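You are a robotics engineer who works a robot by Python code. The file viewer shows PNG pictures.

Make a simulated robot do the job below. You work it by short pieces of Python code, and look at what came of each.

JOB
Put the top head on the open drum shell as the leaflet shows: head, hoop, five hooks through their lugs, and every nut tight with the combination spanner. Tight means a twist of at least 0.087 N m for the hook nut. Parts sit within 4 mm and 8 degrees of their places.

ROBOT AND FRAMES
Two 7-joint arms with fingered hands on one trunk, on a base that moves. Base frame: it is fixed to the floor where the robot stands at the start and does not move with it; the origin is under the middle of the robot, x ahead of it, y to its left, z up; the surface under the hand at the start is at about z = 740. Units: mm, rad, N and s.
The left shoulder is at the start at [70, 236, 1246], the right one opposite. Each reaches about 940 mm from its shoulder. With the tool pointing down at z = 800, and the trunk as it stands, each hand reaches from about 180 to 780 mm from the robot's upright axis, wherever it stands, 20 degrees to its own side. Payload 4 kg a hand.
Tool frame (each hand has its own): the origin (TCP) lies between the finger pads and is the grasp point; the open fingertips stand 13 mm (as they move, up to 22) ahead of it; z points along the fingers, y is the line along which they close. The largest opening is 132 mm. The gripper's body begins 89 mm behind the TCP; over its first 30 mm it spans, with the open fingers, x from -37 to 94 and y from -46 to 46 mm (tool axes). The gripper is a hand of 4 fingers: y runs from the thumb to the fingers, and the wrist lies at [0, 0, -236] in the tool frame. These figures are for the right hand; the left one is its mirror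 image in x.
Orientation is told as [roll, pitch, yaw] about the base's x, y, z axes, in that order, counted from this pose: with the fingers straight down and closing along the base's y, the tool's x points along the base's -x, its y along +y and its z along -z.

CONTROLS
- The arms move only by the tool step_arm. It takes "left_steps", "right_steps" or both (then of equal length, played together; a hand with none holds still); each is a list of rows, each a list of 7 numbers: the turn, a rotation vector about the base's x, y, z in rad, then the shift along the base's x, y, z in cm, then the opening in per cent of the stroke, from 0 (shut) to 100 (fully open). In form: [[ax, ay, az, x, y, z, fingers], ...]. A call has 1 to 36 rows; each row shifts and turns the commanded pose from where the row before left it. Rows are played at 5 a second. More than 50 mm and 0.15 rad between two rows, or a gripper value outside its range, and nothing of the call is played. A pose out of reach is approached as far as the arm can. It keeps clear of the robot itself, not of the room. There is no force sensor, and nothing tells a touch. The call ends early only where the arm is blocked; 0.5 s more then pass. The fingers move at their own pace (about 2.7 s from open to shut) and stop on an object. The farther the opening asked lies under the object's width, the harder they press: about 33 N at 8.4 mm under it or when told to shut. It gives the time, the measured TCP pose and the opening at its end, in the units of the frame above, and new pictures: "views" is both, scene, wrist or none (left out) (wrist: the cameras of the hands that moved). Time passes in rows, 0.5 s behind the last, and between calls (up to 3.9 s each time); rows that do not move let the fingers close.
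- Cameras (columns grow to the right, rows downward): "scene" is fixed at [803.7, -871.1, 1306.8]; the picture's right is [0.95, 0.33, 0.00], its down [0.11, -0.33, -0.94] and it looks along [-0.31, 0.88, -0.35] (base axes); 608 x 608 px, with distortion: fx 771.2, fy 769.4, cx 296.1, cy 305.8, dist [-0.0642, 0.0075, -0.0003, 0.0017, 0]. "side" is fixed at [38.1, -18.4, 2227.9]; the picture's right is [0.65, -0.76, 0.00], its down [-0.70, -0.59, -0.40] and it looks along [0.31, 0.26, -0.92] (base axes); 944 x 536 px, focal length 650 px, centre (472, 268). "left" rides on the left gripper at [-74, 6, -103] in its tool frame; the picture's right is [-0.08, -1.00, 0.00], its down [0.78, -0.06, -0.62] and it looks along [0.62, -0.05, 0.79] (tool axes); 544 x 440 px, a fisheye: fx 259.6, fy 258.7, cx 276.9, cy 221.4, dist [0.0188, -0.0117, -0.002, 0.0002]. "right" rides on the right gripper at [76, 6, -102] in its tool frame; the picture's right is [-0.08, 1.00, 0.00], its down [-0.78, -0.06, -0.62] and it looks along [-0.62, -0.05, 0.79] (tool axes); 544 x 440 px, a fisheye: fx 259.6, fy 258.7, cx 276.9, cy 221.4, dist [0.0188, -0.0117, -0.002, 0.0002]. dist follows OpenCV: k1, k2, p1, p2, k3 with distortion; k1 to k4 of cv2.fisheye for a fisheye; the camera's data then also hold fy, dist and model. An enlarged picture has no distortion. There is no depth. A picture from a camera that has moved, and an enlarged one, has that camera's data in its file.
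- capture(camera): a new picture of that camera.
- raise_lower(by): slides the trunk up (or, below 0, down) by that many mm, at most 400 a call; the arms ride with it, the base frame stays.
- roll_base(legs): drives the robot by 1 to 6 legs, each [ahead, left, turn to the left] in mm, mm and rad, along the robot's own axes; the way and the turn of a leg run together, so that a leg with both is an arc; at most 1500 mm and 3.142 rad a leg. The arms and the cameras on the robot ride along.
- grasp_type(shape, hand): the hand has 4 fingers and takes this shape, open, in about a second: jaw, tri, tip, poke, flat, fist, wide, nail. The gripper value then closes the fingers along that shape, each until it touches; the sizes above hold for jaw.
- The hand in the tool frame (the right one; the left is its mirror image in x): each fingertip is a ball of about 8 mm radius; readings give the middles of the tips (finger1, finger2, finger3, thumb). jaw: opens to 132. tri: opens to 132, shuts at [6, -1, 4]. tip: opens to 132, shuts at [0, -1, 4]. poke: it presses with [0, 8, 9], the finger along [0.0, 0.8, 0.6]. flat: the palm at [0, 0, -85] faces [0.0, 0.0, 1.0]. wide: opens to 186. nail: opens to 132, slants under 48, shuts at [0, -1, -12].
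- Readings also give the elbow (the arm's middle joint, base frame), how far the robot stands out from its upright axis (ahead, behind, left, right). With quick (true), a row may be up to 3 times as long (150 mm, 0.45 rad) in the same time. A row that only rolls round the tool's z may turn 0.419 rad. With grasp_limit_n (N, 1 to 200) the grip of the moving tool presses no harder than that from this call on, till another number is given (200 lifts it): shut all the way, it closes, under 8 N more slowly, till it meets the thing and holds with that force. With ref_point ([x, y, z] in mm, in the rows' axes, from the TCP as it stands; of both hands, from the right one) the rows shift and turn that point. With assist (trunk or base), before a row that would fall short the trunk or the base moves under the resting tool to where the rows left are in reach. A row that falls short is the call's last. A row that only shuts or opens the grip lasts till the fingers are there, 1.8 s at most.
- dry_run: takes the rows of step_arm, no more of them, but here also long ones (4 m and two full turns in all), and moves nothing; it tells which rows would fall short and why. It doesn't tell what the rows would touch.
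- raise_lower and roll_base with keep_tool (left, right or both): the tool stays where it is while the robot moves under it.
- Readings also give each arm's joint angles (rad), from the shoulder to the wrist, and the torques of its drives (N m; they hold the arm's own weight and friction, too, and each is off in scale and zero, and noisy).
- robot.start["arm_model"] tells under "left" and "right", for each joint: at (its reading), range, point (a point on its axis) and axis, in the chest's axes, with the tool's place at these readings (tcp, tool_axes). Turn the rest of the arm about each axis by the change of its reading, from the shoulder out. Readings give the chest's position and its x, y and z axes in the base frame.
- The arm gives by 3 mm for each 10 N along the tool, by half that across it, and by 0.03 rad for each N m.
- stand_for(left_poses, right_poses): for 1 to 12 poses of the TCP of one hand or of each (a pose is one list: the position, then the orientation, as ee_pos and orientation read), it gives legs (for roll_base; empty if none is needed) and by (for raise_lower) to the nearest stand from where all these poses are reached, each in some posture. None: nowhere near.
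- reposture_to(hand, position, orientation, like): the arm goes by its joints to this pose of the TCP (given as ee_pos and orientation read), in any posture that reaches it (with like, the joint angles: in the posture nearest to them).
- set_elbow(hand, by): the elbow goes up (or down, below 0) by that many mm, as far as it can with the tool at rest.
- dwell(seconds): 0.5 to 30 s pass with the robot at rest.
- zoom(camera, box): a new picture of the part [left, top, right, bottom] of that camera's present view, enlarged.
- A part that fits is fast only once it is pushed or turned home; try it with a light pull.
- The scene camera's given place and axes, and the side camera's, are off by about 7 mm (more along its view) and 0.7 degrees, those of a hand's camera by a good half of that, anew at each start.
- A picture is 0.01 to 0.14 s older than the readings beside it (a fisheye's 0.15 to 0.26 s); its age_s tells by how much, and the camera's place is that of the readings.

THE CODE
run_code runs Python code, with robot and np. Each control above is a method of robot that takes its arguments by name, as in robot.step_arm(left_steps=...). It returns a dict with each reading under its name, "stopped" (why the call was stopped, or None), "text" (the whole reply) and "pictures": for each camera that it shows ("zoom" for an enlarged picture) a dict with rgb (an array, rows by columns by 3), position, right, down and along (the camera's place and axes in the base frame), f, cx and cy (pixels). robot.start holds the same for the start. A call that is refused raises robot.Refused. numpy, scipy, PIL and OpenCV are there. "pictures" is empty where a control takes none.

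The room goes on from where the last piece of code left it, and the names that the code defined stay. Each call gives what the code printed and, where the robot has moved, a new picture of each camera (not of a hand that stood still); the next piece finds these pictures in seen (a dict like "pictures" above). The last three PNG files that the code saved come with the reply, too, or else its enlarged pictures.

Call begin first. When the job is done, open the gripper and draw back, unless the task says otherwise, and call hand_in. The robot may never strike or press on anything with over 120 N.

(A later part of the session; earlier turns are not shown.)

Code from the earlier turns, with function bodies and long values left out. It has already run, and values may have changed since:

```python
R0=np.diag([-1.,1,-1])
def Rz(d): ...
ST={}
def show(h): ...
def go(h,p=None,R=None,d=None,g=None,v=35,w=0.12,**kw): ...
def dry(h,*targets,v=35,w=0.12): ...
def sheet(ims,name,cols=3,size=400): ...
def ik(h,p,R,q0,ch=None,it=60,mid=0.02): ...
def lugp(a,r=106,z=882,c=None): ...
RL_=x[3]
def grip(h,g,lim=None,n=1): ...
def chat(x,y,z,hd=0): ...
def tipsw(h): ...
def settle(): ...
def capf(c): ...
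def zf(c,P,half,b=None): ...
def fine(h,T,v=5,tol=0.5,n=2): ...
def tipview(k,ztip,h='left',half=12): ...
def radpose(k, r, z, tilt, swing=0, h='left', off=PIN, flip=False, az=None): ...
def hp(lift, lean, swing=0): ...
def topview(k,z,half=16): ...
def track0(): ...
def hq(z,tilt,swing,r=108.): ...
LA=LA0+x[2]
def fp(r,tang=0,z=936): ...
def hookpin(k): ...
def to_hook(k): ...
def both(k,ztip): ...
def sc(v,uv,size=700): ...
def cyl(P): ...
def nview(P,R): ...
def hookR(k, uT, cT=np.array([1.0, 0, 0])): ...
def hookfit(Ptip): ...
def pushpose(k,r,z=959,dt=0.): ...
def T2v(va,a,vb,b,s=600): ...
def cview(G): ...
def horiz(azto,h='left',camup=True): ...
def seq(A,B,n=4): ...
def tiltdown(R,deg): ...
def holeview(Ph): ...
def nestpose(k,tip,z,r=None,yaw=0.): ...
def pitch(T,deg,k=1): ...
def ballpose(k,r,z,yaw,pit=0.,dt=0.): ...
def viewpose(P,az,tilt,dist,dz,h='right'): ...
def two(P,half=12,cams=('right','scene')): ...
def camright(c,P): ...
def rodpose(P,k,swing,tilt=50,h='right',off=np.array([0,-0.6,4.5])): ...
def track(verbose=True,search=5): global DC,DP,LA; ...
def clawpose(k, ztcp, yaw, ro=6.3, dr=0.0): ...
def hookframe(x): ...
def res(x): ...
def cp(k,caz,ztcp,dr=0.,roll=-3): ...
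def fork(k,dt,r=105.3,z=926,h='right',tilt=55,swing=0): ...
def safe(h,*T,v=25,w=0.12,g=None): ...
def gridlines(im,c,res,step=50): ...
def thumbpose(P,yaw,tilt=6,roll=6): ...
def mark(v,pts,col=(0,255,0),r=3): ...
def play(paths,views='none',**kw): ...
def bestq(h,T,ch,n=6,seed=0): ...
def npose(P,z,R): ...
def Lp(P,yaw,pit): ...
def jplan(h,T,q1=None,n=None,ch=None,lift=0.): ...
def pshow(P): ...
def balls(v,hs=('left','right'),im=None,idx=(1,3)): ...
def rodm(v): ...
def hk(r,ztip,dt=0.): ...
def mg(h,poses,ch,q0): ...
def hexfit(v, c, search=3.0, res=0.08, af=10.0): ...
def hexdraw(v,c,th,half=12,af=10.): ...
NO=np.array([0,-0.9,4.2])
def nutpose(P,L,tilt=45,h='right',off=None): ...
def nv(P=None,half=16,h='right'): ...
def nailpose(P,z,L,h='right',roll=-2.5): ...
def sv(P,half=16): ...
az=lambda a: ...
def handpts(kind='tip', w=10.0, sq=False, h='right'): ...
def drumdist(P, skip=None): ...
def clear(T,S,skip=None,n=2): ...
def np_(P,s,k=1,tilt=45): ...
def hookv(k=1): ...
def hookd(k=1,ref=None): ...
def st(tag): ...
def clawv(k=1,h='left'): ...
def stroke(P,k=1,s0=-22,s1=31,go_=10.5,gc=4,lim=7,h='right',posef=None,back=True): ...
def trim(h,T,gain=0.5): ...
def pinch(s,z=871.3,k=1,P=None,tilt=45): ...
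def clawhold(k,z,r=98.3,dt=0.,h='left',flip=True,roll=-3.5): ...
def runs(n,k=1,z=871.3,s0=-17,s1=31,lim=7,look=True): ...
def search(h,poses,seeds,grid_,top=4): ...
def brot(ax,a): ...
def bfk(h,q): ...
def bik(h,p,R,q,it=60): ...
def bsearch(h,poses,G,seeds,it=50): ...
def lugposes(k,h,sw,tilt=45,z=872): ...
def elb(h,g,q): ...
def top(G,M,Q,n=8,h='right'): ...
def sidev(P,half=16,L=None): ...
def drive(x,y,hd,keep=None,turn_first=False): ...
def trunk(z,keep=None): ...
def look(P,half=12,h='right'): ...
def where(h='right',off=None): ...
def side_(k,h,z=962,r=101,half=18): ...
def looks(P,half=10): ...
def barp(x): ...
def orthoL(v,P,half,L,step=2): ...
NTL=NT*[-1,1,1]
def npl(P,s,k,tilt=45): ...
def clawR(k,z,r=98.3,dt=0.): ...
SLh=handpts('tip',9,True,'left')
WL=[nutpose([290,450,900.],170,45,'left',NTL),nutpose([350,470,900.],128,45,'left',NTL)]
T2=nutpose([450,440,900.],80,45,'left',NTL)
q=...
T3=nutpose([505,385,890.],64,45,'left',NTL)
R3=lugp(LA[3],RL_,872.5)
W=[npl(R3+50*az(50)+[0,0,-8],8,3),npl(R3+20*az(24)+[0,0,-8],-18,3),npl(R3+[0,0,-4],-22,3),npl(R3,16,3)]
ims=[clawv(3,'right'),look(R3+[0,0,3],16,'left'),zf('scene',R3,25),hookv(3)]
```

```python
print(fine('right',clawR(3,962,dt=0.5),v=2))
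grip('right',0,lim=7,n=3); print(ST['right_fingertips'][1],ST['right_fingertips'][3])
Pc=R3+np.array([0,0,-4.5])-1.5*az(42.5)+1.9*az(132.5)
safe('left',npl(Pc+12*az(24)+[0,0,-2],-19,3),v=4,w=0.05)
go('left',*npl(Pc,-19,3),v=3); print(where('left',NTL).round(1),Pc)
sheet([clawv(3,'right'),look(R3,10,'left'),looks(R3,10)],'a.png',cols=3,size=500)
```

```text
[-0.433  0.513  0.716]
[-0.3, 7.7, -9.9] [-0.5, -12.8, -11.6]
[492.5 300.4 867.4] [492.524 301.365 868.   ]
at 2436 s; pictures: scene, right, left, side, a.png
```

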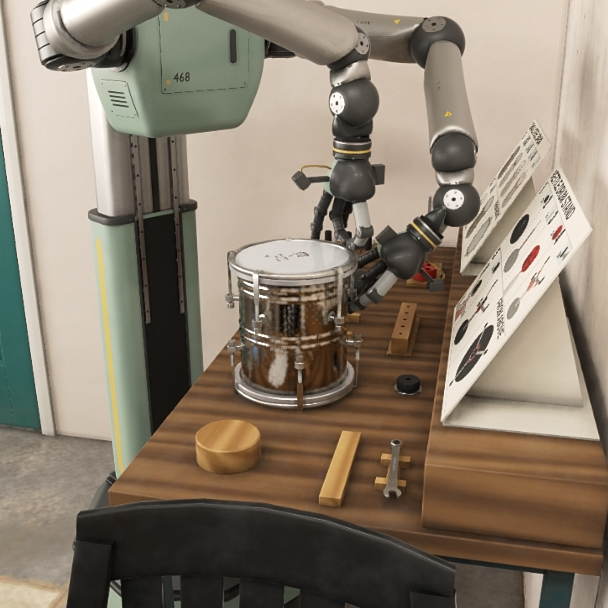

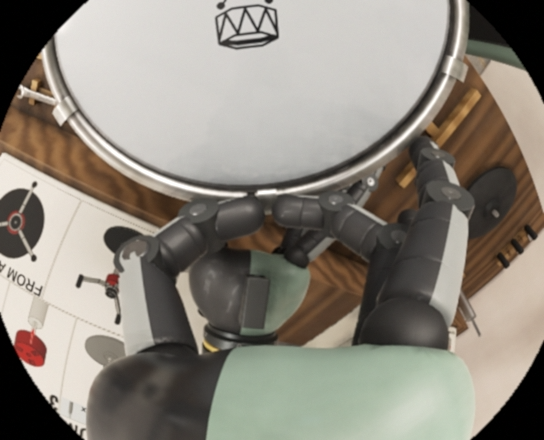

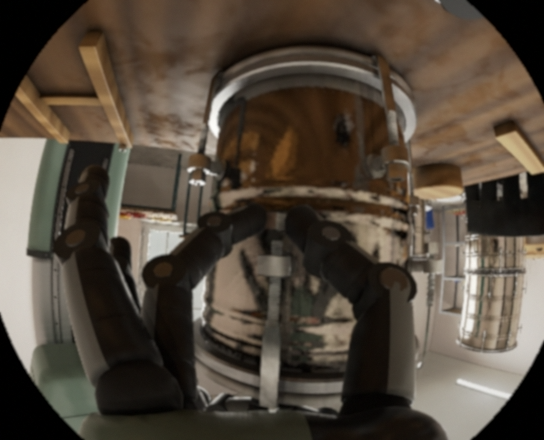

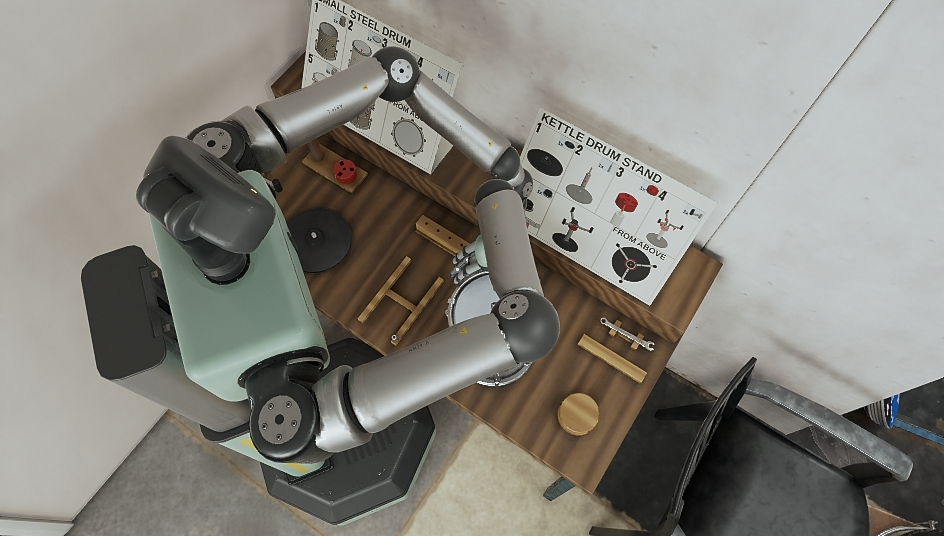

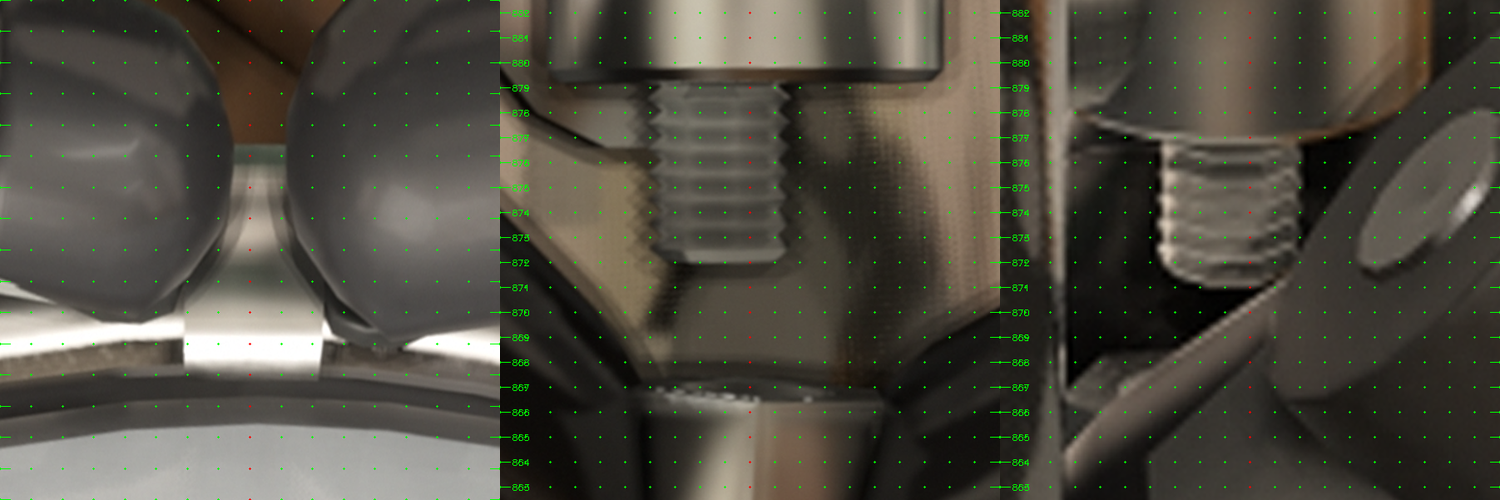

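```python
Pc=Pc+[1.25,-1.2,3.0]
go('left',*npl(Pc,-19,3),v=0.8); print(where('left',NTL).round(1),Pc)
sheet([look(R3,10,'left'),looks(R3,10)],'a.png',cols=2,size=500)
```

```text
[493.4 299.7 869.3] [493.774 300.165 871.   ]
at 2437 s; pictures: scene, side, a.png
```

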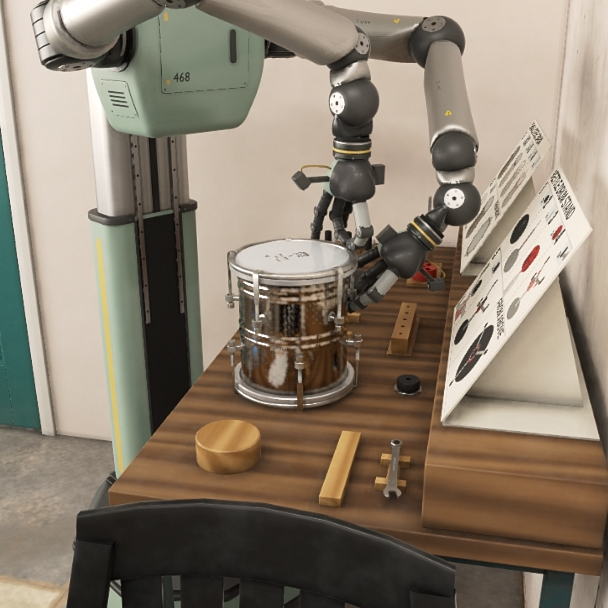

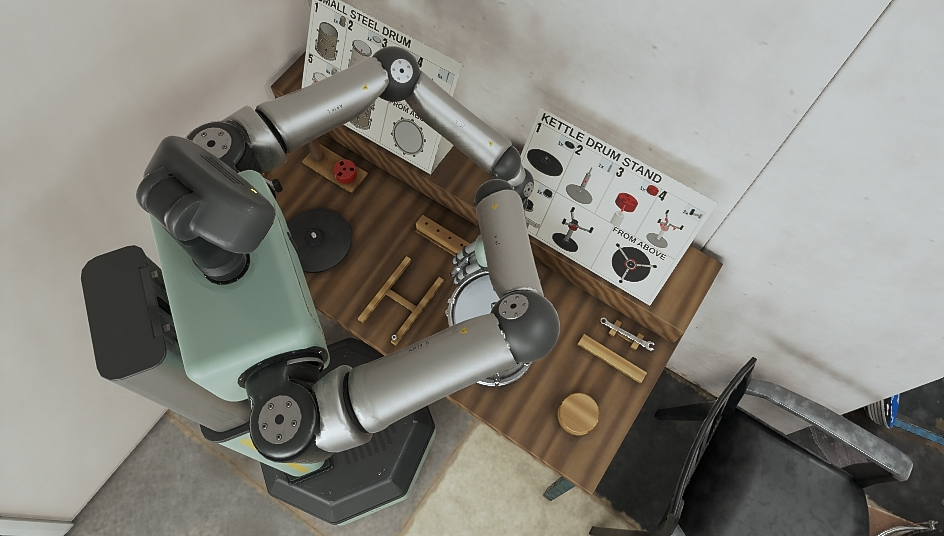

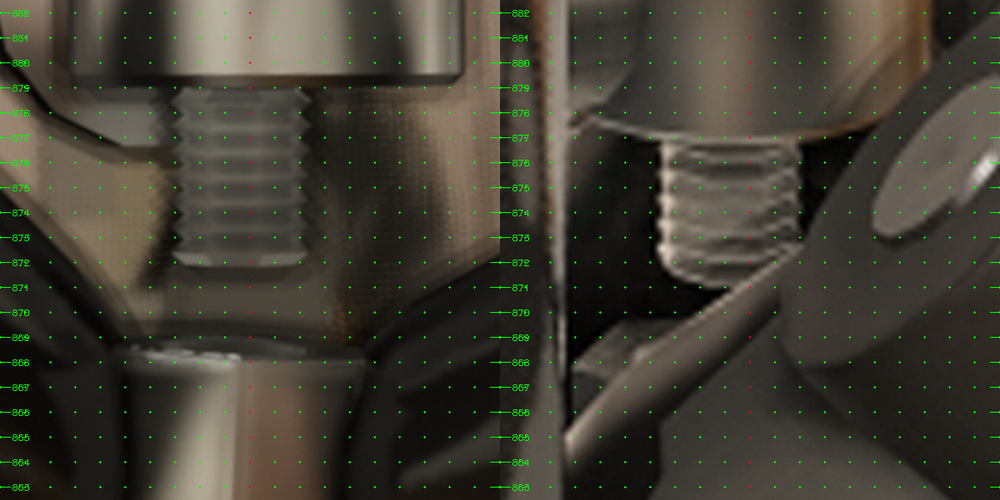

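```python
ims=[]; Pc=Pc+0.6*az(12)
for dz in (2.6,1.8):
    Pc=Pc+[0,0,dz]; go('left',*npl(Pc,-19,3),v=0.6); print(where('left',NTL).round(1),ST['left_fingertips'][1],ST['left_fingertips'][3]); ims+=[look(R3+[0,0,2],10,'left'),looks(R3+[0,0,2],10)]
sheet(ims,'a.png',cols=2,size=450); print(Pc)
```

```text
[492.7 299.8 873. ] [0.2, 11.0, 4.7] [0.0, -13.1, 3.2]
[493.5 300.3 874.9] [0.2, 11.0, 4.7] [0.0, -13.1, 3.2]
[494.36 300.29 875.4 ]
at 2440 s; pictures: scene, left, side, a.png
```

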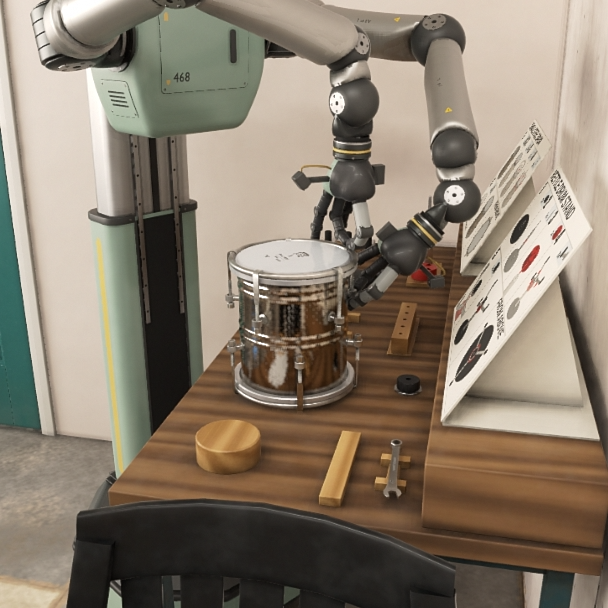

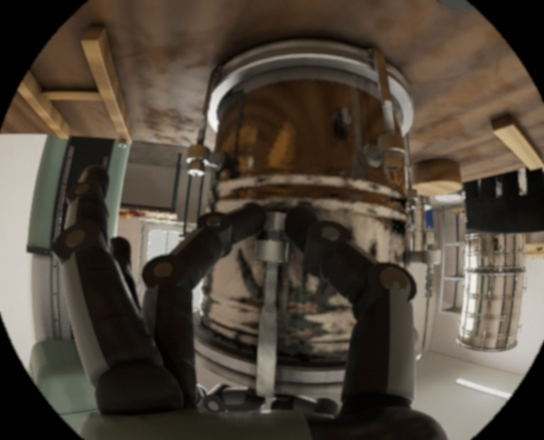

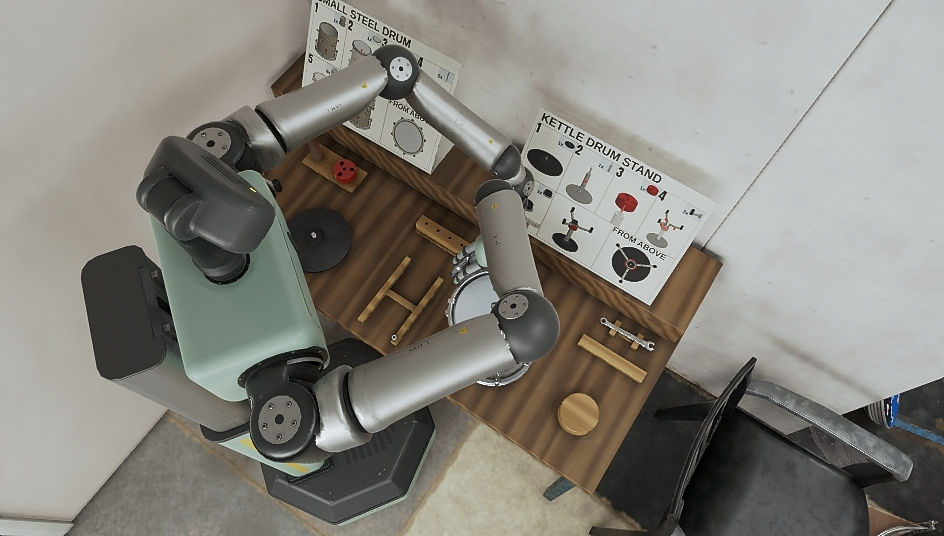

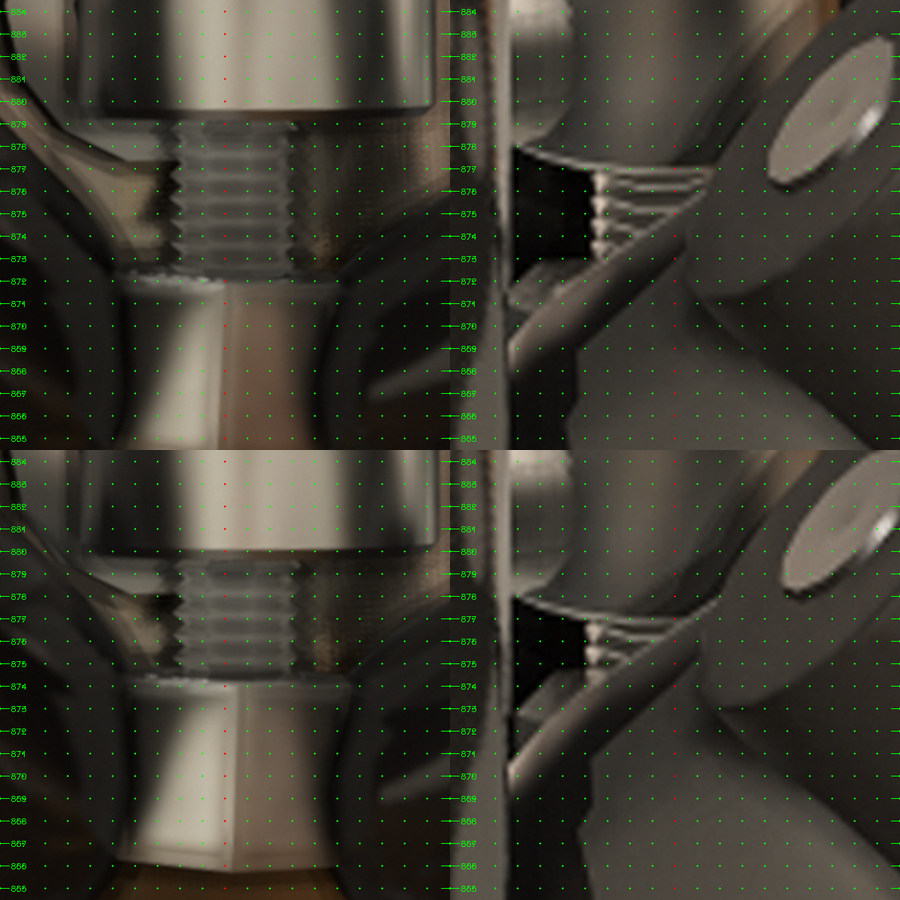

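```python
ims=[]
for dz in (1.0,0.8):
    Pc=Pc+[0,0,dz]; go('left',*npl(Pc,-19,3),v=0.5); print(where('left',NTL).round(1),ST['left_fingertips'][1],ST['left_fingertips'][3]); ims+=[look(R3+[0,0,2],10,'left')]
sheet(ims,'a.png',cols=2,size=500); print(Pc)
```

```text
[494.7 299.7 875.2] [0.2, 11.0, 4.7] [0.0, -13.1, 3.2]
[494.2 300.4 877.6] [0.2, 11.0, 4.7] [0.0, -13.1, 3.2]
[494.36 300.29 877.2 ]
at 2443 s; pictures: scene, side, a.png
```

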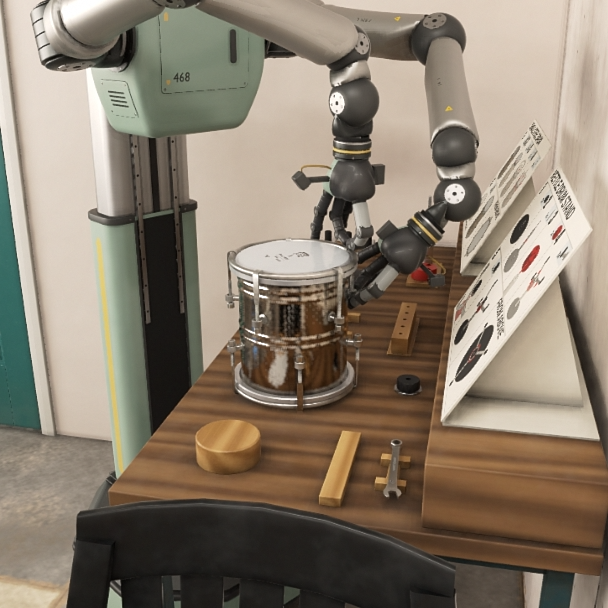

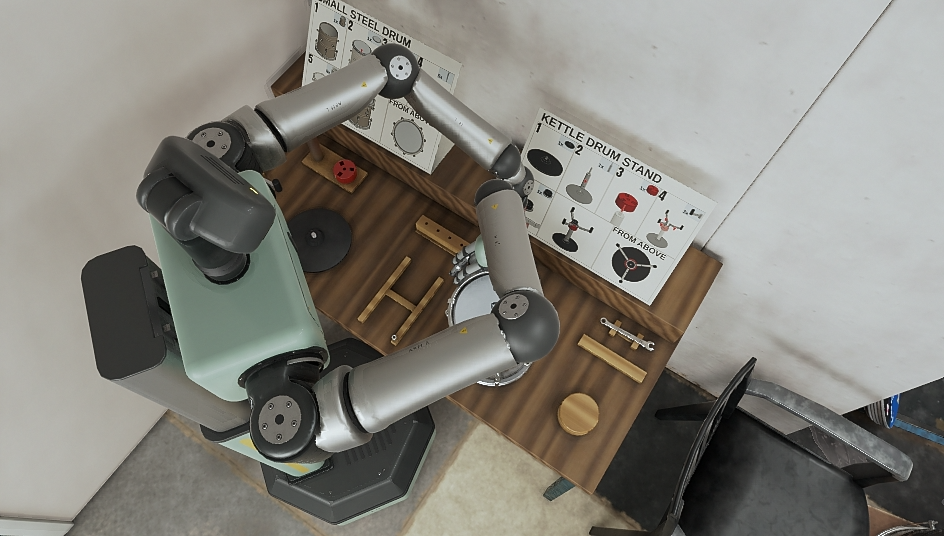

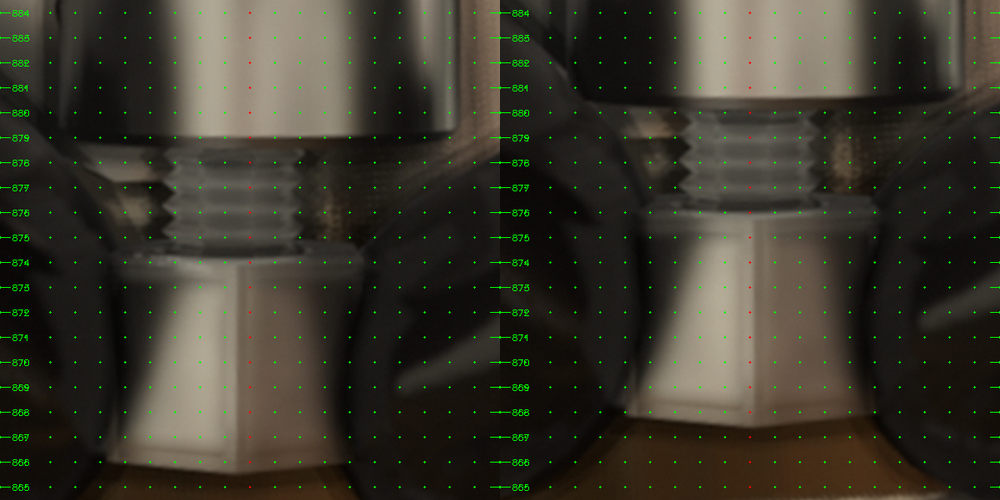

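```python
ims=[]
for s in (-2,16):
    go('left',*npl(Pc,s,3),v=3,w=0.05); print(where('left',NTL).round(1),ST['left_fingertips'][1],ST['left_fingertips'][3]); ims.append(look(R3+[0,0,2],10,'left'))
go('left',*npl(Pc+[0,0,-3.3],16,3),v=0.5); print(where('left',NTL).round(1),ST['left_fingertips'][1],ST['left_fingertips'][3]); ims.append(look(R3+[0,0,2],10,'left'))
ims.append(clawv(3,'right'))
sheet(ims,'a.png',cols=2,size=450)
```

```text
[494.  299.  877.5] [0.2, 11.0, 4.7] [0.0, -13.1, 3.2]
[494.7 299.7 877.3] [0.2, 11.0, 4.7] [0.0, -13.1, 3.2]
[493.8 299.6 874. ] [-0.2, 10.0, 4.6] [0.0, -13.1, 3.2]
at 2449 s; pictures: scene, left, side, a.png
```

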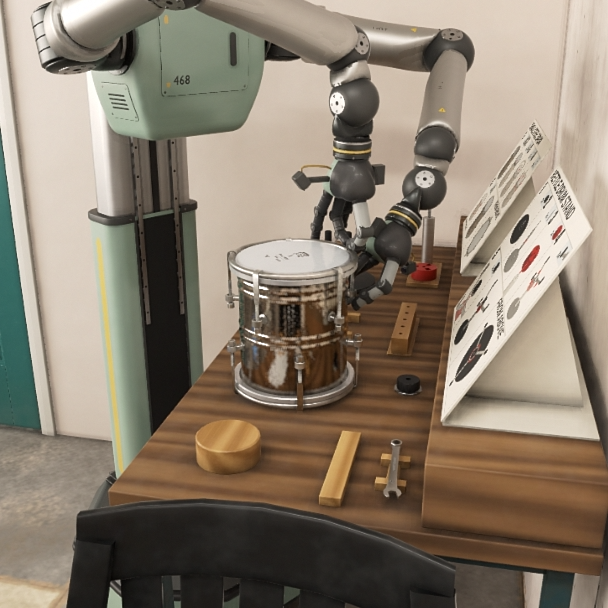

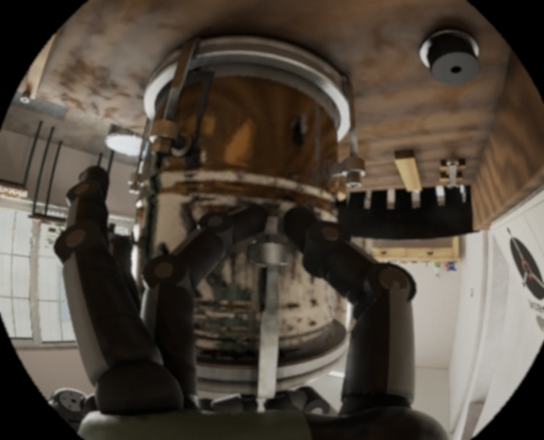

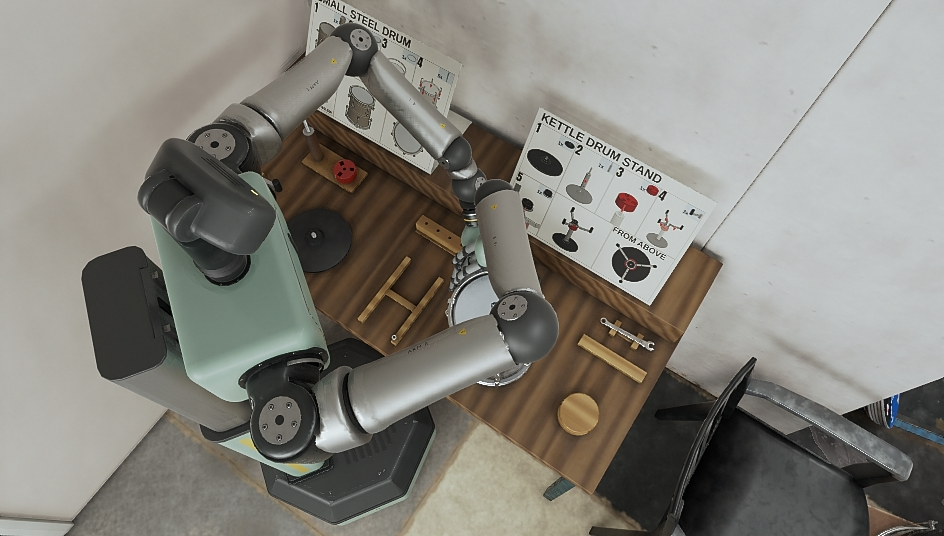

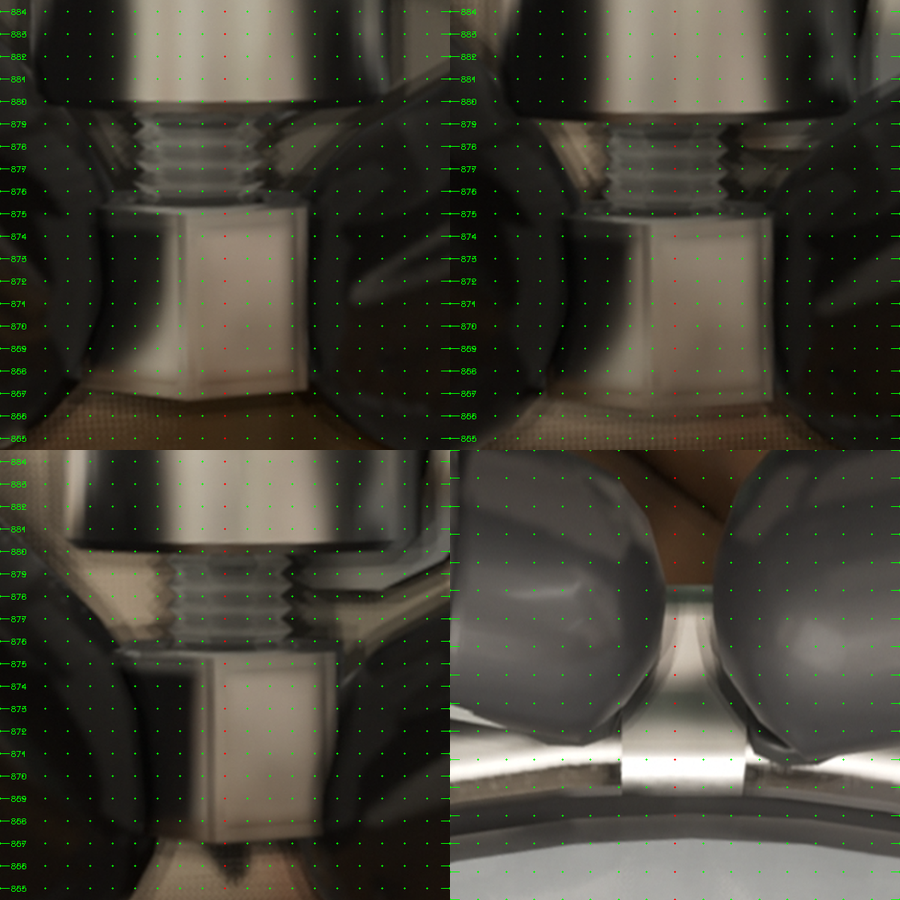

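```python
go('left',*npl(Pc+[0,0,-2.0],14,3),v=1)
grip('left',12.5,n=3); settle()
go('left',*npl(Pc+[0,0,-6]+35*az(55),12,3),v=6)
grip('right',14,n=3); go('right',d=[0,0,18],v=5)
ims=[look(R3+[0,0,2],10,'left'),looks(R3+[0,0,2],10),clawv(3,'right')]
sheet(ims,'a.png',cols=3,size=500)
go('right',d=[0,0,70],v=20); safe('right',(np.array([337,127,1050.]),Rz(42)@R0),v=30)
safe('left',T3,v=20)
drive(-30,450,-17,'left'); safe('left',T2,v=20,w=0.1); print(ST['left_elbow'])
drive(-120,380,-5,'left'); safe('left',WL[1],v=20,w=0.1); trunk(1345,'left')
drive(-262,252,15,'left'); show('left'); show('right'); track()
```

```text
base None [-31.5, 452.8, -0.303] [-24.4, 449.6, 1299.8] {}
[372.3, 879.0, 1269.6]
base None [-120.3, 380.9, -0.092] [-113.0, 377.7, 1300.9] {}
trunk None [-114.0, 379.0, 1340.2]
base None [-258.8, 246.9, 0.27] [-251.9, 248.4, 1342.7] {}
left pos [349.1 472.  896.6] ori [ -0.115  44.748 128.113] w 15.7 err [ 0.139 -0.087 -0.762] [0. 0. 0.] q [ 1.353  0.621 -1.948  1.415 -0.314  0.182 -0.34 ]
right pos [ 220.5  159.6 1090.4] ori [ 0.     0.115 85.543] w 19.9 err [-1.093  0.329  0.182] [0. 0. 0.] q [ 2.138  0.766 -2.07   2.189 -1.269  0.271  0.134]
track failed [0.05, -0.17, 0.92]
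at 2487 s; pictures: scene, right, left, side, a.png
```

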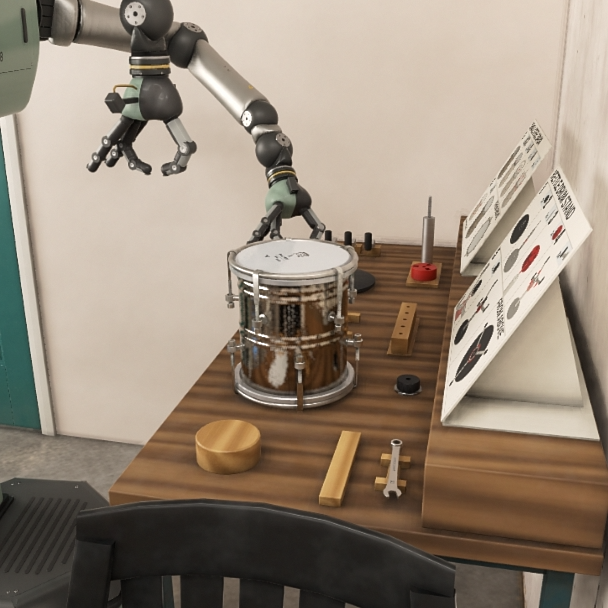

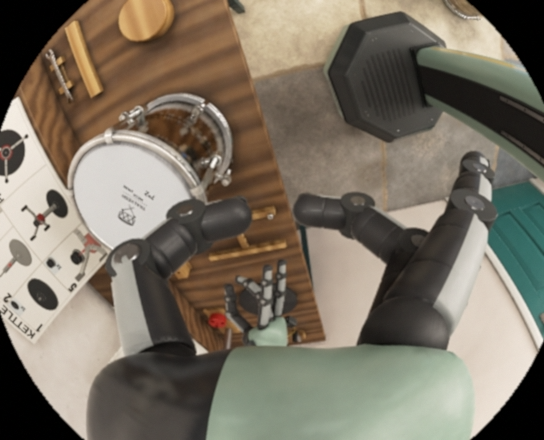

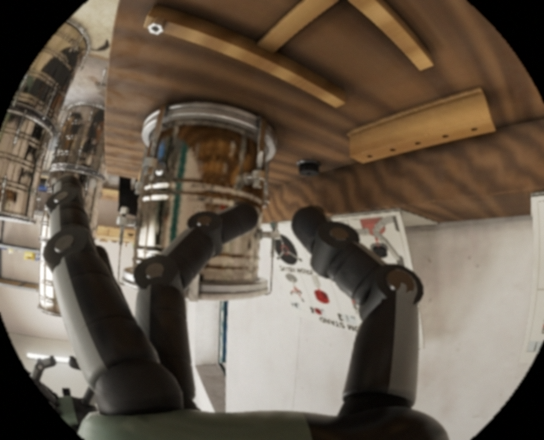

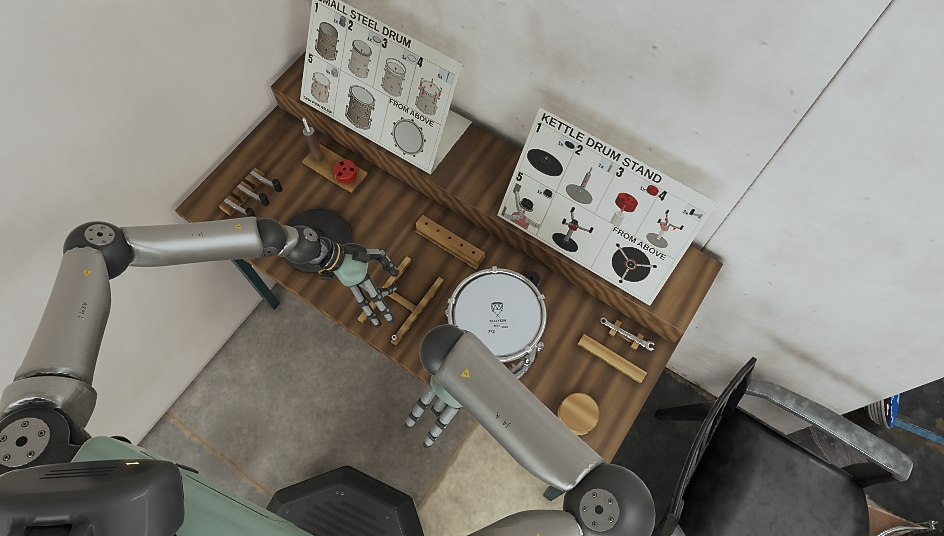

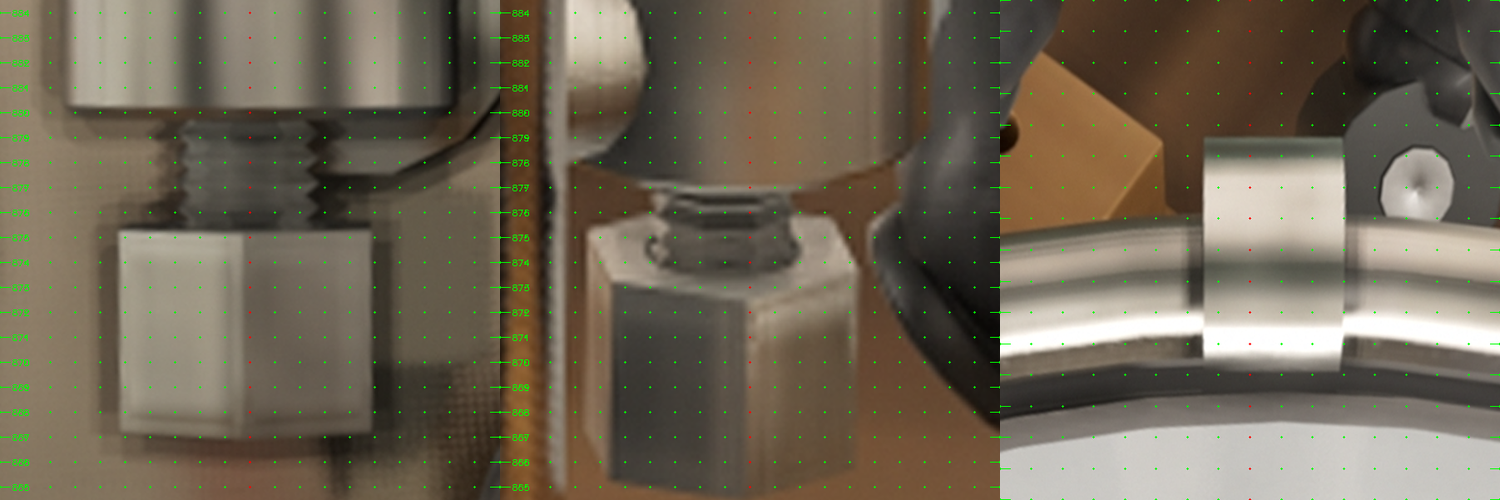

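```python
NL=np.array([273.0,416.6,756.])
safe('left',WL[0],nutpose(NL+[0,0,90],185.5,45,'left'),nutpose(NL+[0,0,25],185.5,45,'left'),v=20,w=0.1)
print(fine('left',nutpose(NL+[0,0,15],185.5,45,'left'),v=4)); print(where('left',NO).round(1),ST['left_fingertips'])
sheet([nv(NL+[0,0,8],14,'left'),sidev(NL+[0,0,8],20,185.5)[1]],'a.png',cols=2,size=600)
for a in (LA[4]+36,LA[4]-36):
    T=nutpose(lugp(a,RL_,841),a,45,'left',NTL); print(a,clear(T,SLh,n=4))
```

```text
[ 2.235 -1.694  0.361]
[275.3 414.9 771.4] [[-22.3, 103.3, -11.7], [0.3, 15.5, 5.4], [23.0, 103.1, -11.6], [0.4, -17.7, 3.2]]
510.48482043506044 [(-4.5, 'low4', 15), (8.3, 'bead', 15), (8.4, 'lowrod4', 15), (9.9, 'shell', 31)]
438.48482043506044 [(-4.5, 'low3', 15), (8.3, 'bead', 15), (8.4, 'lowrod3', 15), (9.9, 'shell', 31)]
at 2496 s; pictures: scene, left, side, a.png
```

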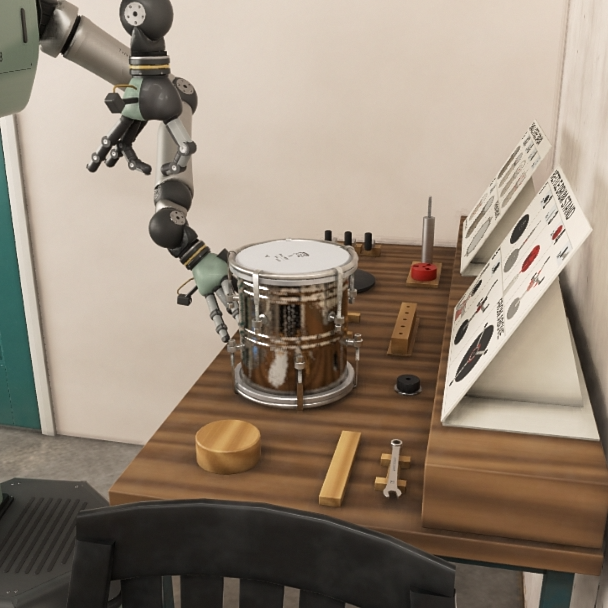

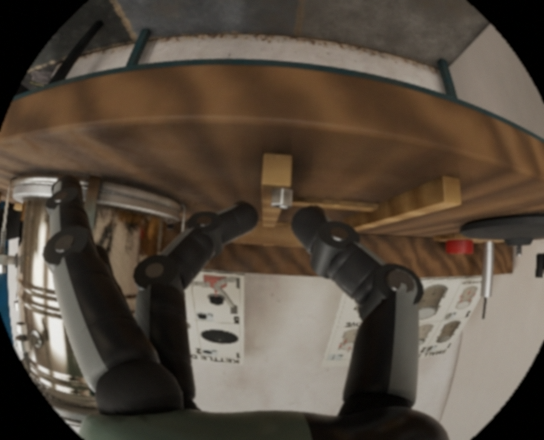

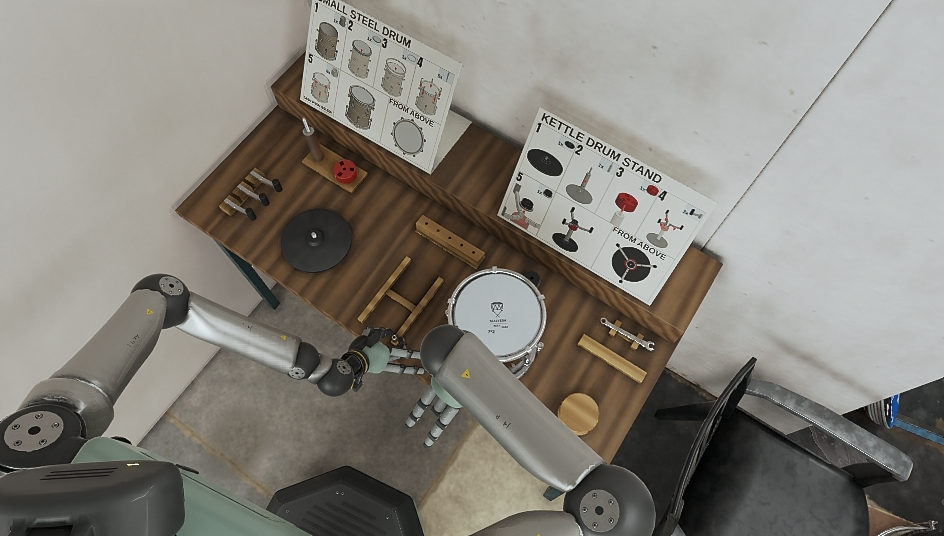

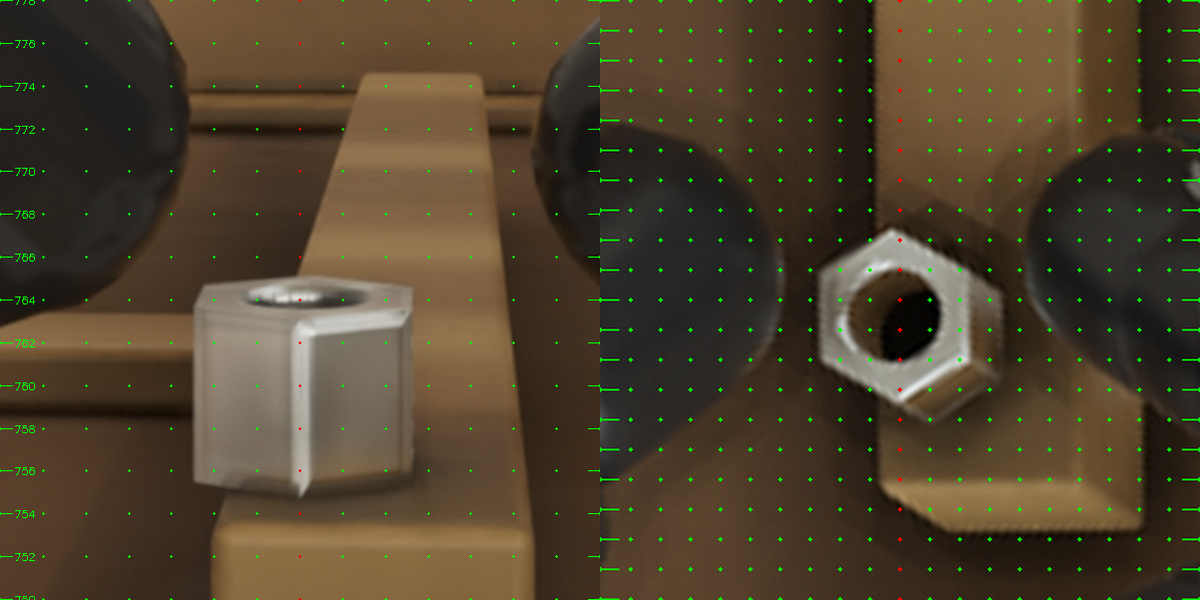

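```python
go('left',d=1.8*az(185.5)-1.3*az(275.5),v=1)
go('left',d=[0,0,-9.0],v=2); print(where('left',NO).round(1),tipsw('left')[[0,2]].round(1))
sheet([nv(NL+[0,0,4],14,'left'),sidev(NL+[0,0,4],20,185.5)[1]],'a.png',cols=2,size=600)
```

```text
[271.8 416.5 761.1] [[254.5 310.3 756.4]
 [286.3 313.4 788.5]]
at 2498 s; pictures: scene, left, side, a.png
```

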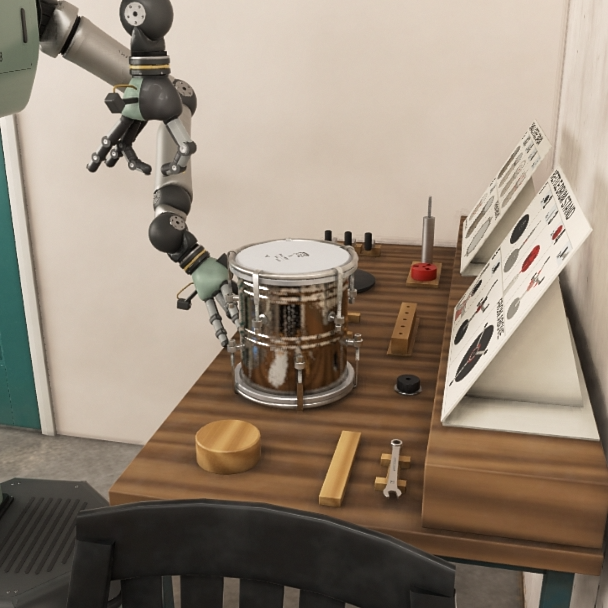

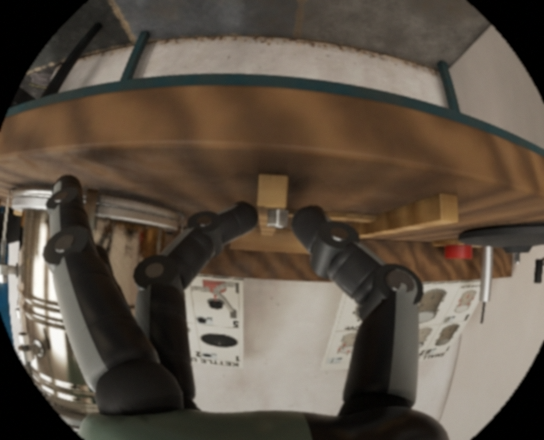

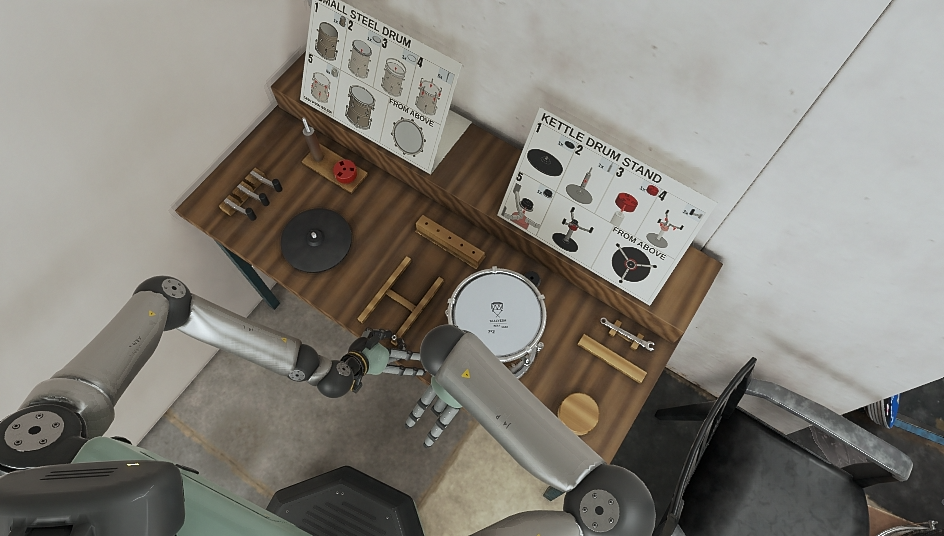

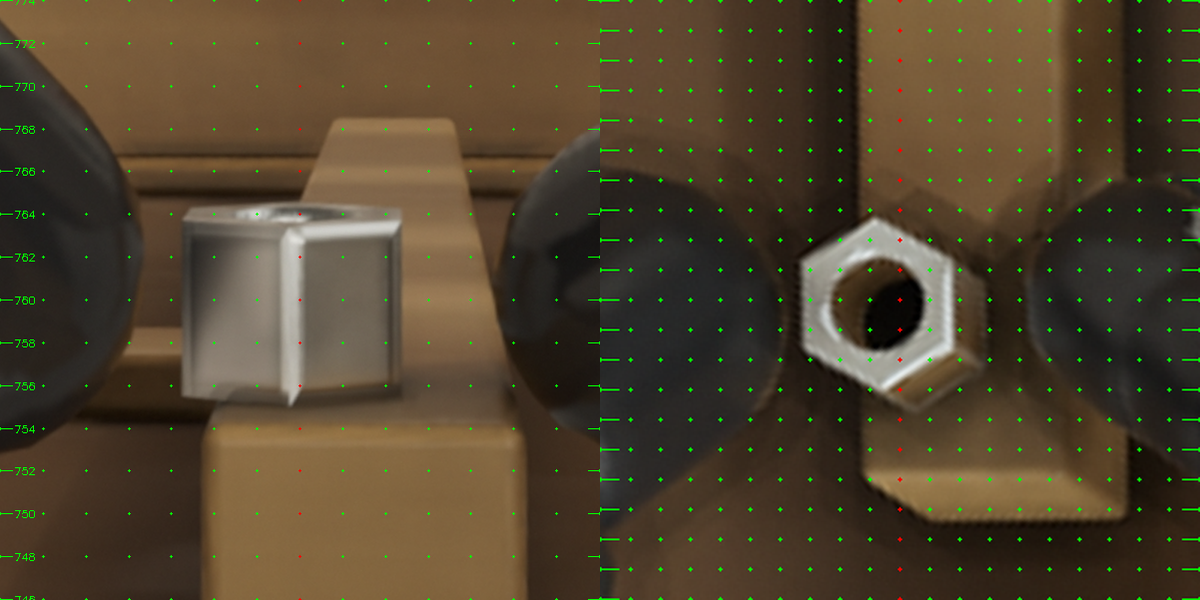

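```python
go('left',d=2.5*az(275.5)+[0,0,-0.5],v=0.5); ims=[nv(NL+[0,0,4],14,'left')]
grip('left',8,lim=2,n=3); settle(); print(ST['left_fingertips'],ST['left_grip_width'])
ims+=[nv(NL+[0,0,4],14,'left'),sidev(NL+[0,0,4],20,185.5)[1]]
sheet(ims,'a.png',cols=3,size=500)
```

```text
[[-23.1, 100.2, -10.3], [0.1, 13.1, 5.3], [22.8, 98.8, -8.9], [0.1, -15.6, 3.9]] 9.2
at 2502 s; pictures: scene, left, side, a.png
```

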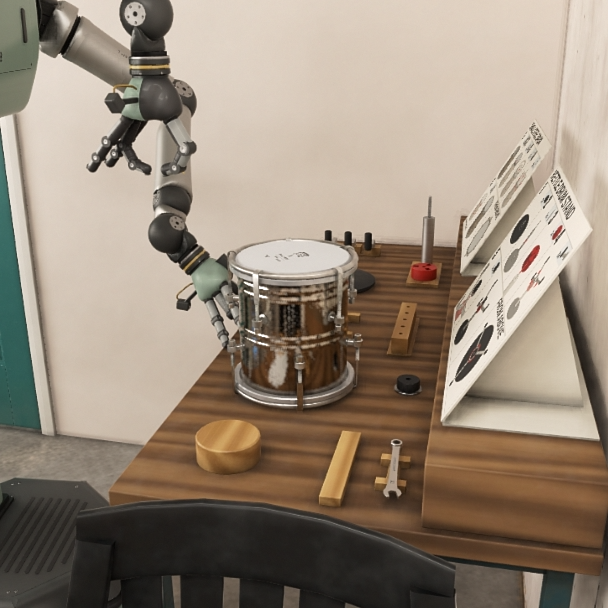

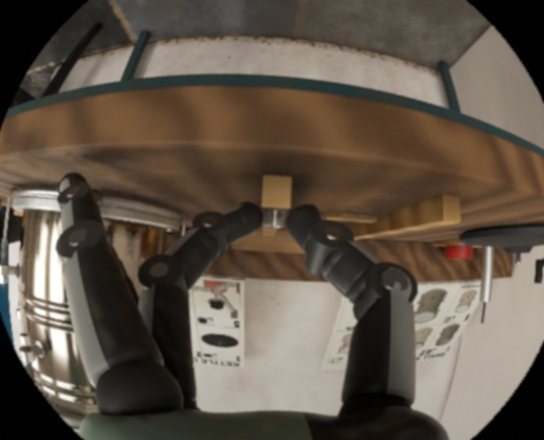

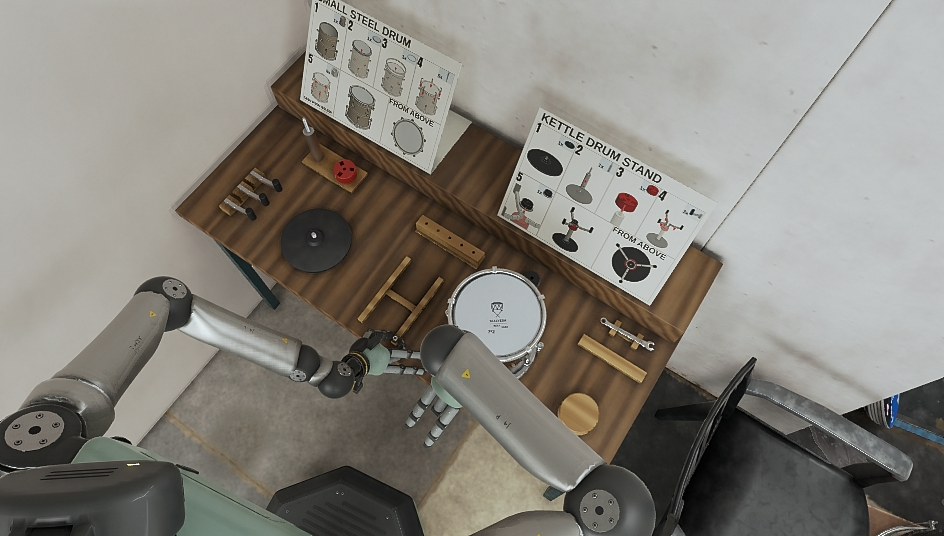

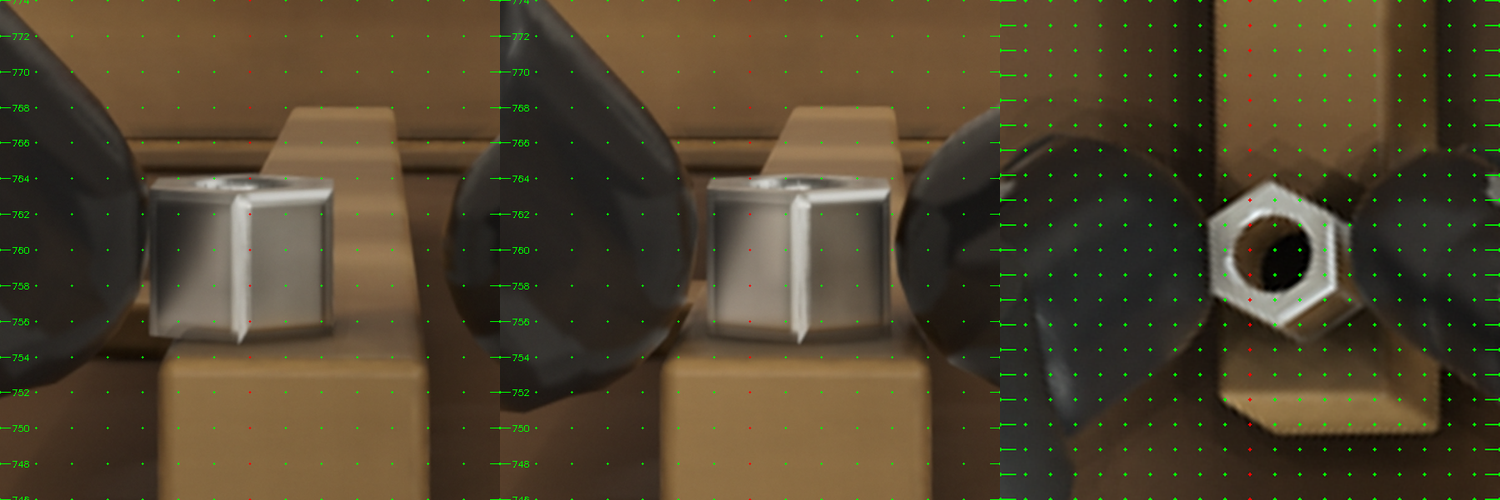

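```python
grip('left',4,lim=3,n=4); settle(); print(ST['left_fingertips'],ST['left_grip_width'])
ims=[nv(NL+[0,0,4],14,'left'),sidev(NL+[0,0,4],20,185.5)[1]]
go('left',d=[0,0,3],v=0.7); settle(); print(ST['left_fingertips'],ST['left_grip_width']); ims+=[nv(NL+[0,0,6],14,'left')]
sheet(ims,'a.png',cols=3,size=500)
```

```text
[[-23.4, 97.0, -6.8], [0.6, 12.6, 5.4], [23.2, 93.1, -4.6], [-0.2, -13.2, 2.9]] 8.4
[[-22.9, 95.5, -6.2], [0.6, 12.6, 5.4], [22.8, 95.5, -6.0], [-0.3, -11.9, 3.3]] 8.2
at 2505 s; pictures: scene, side, a.png
```

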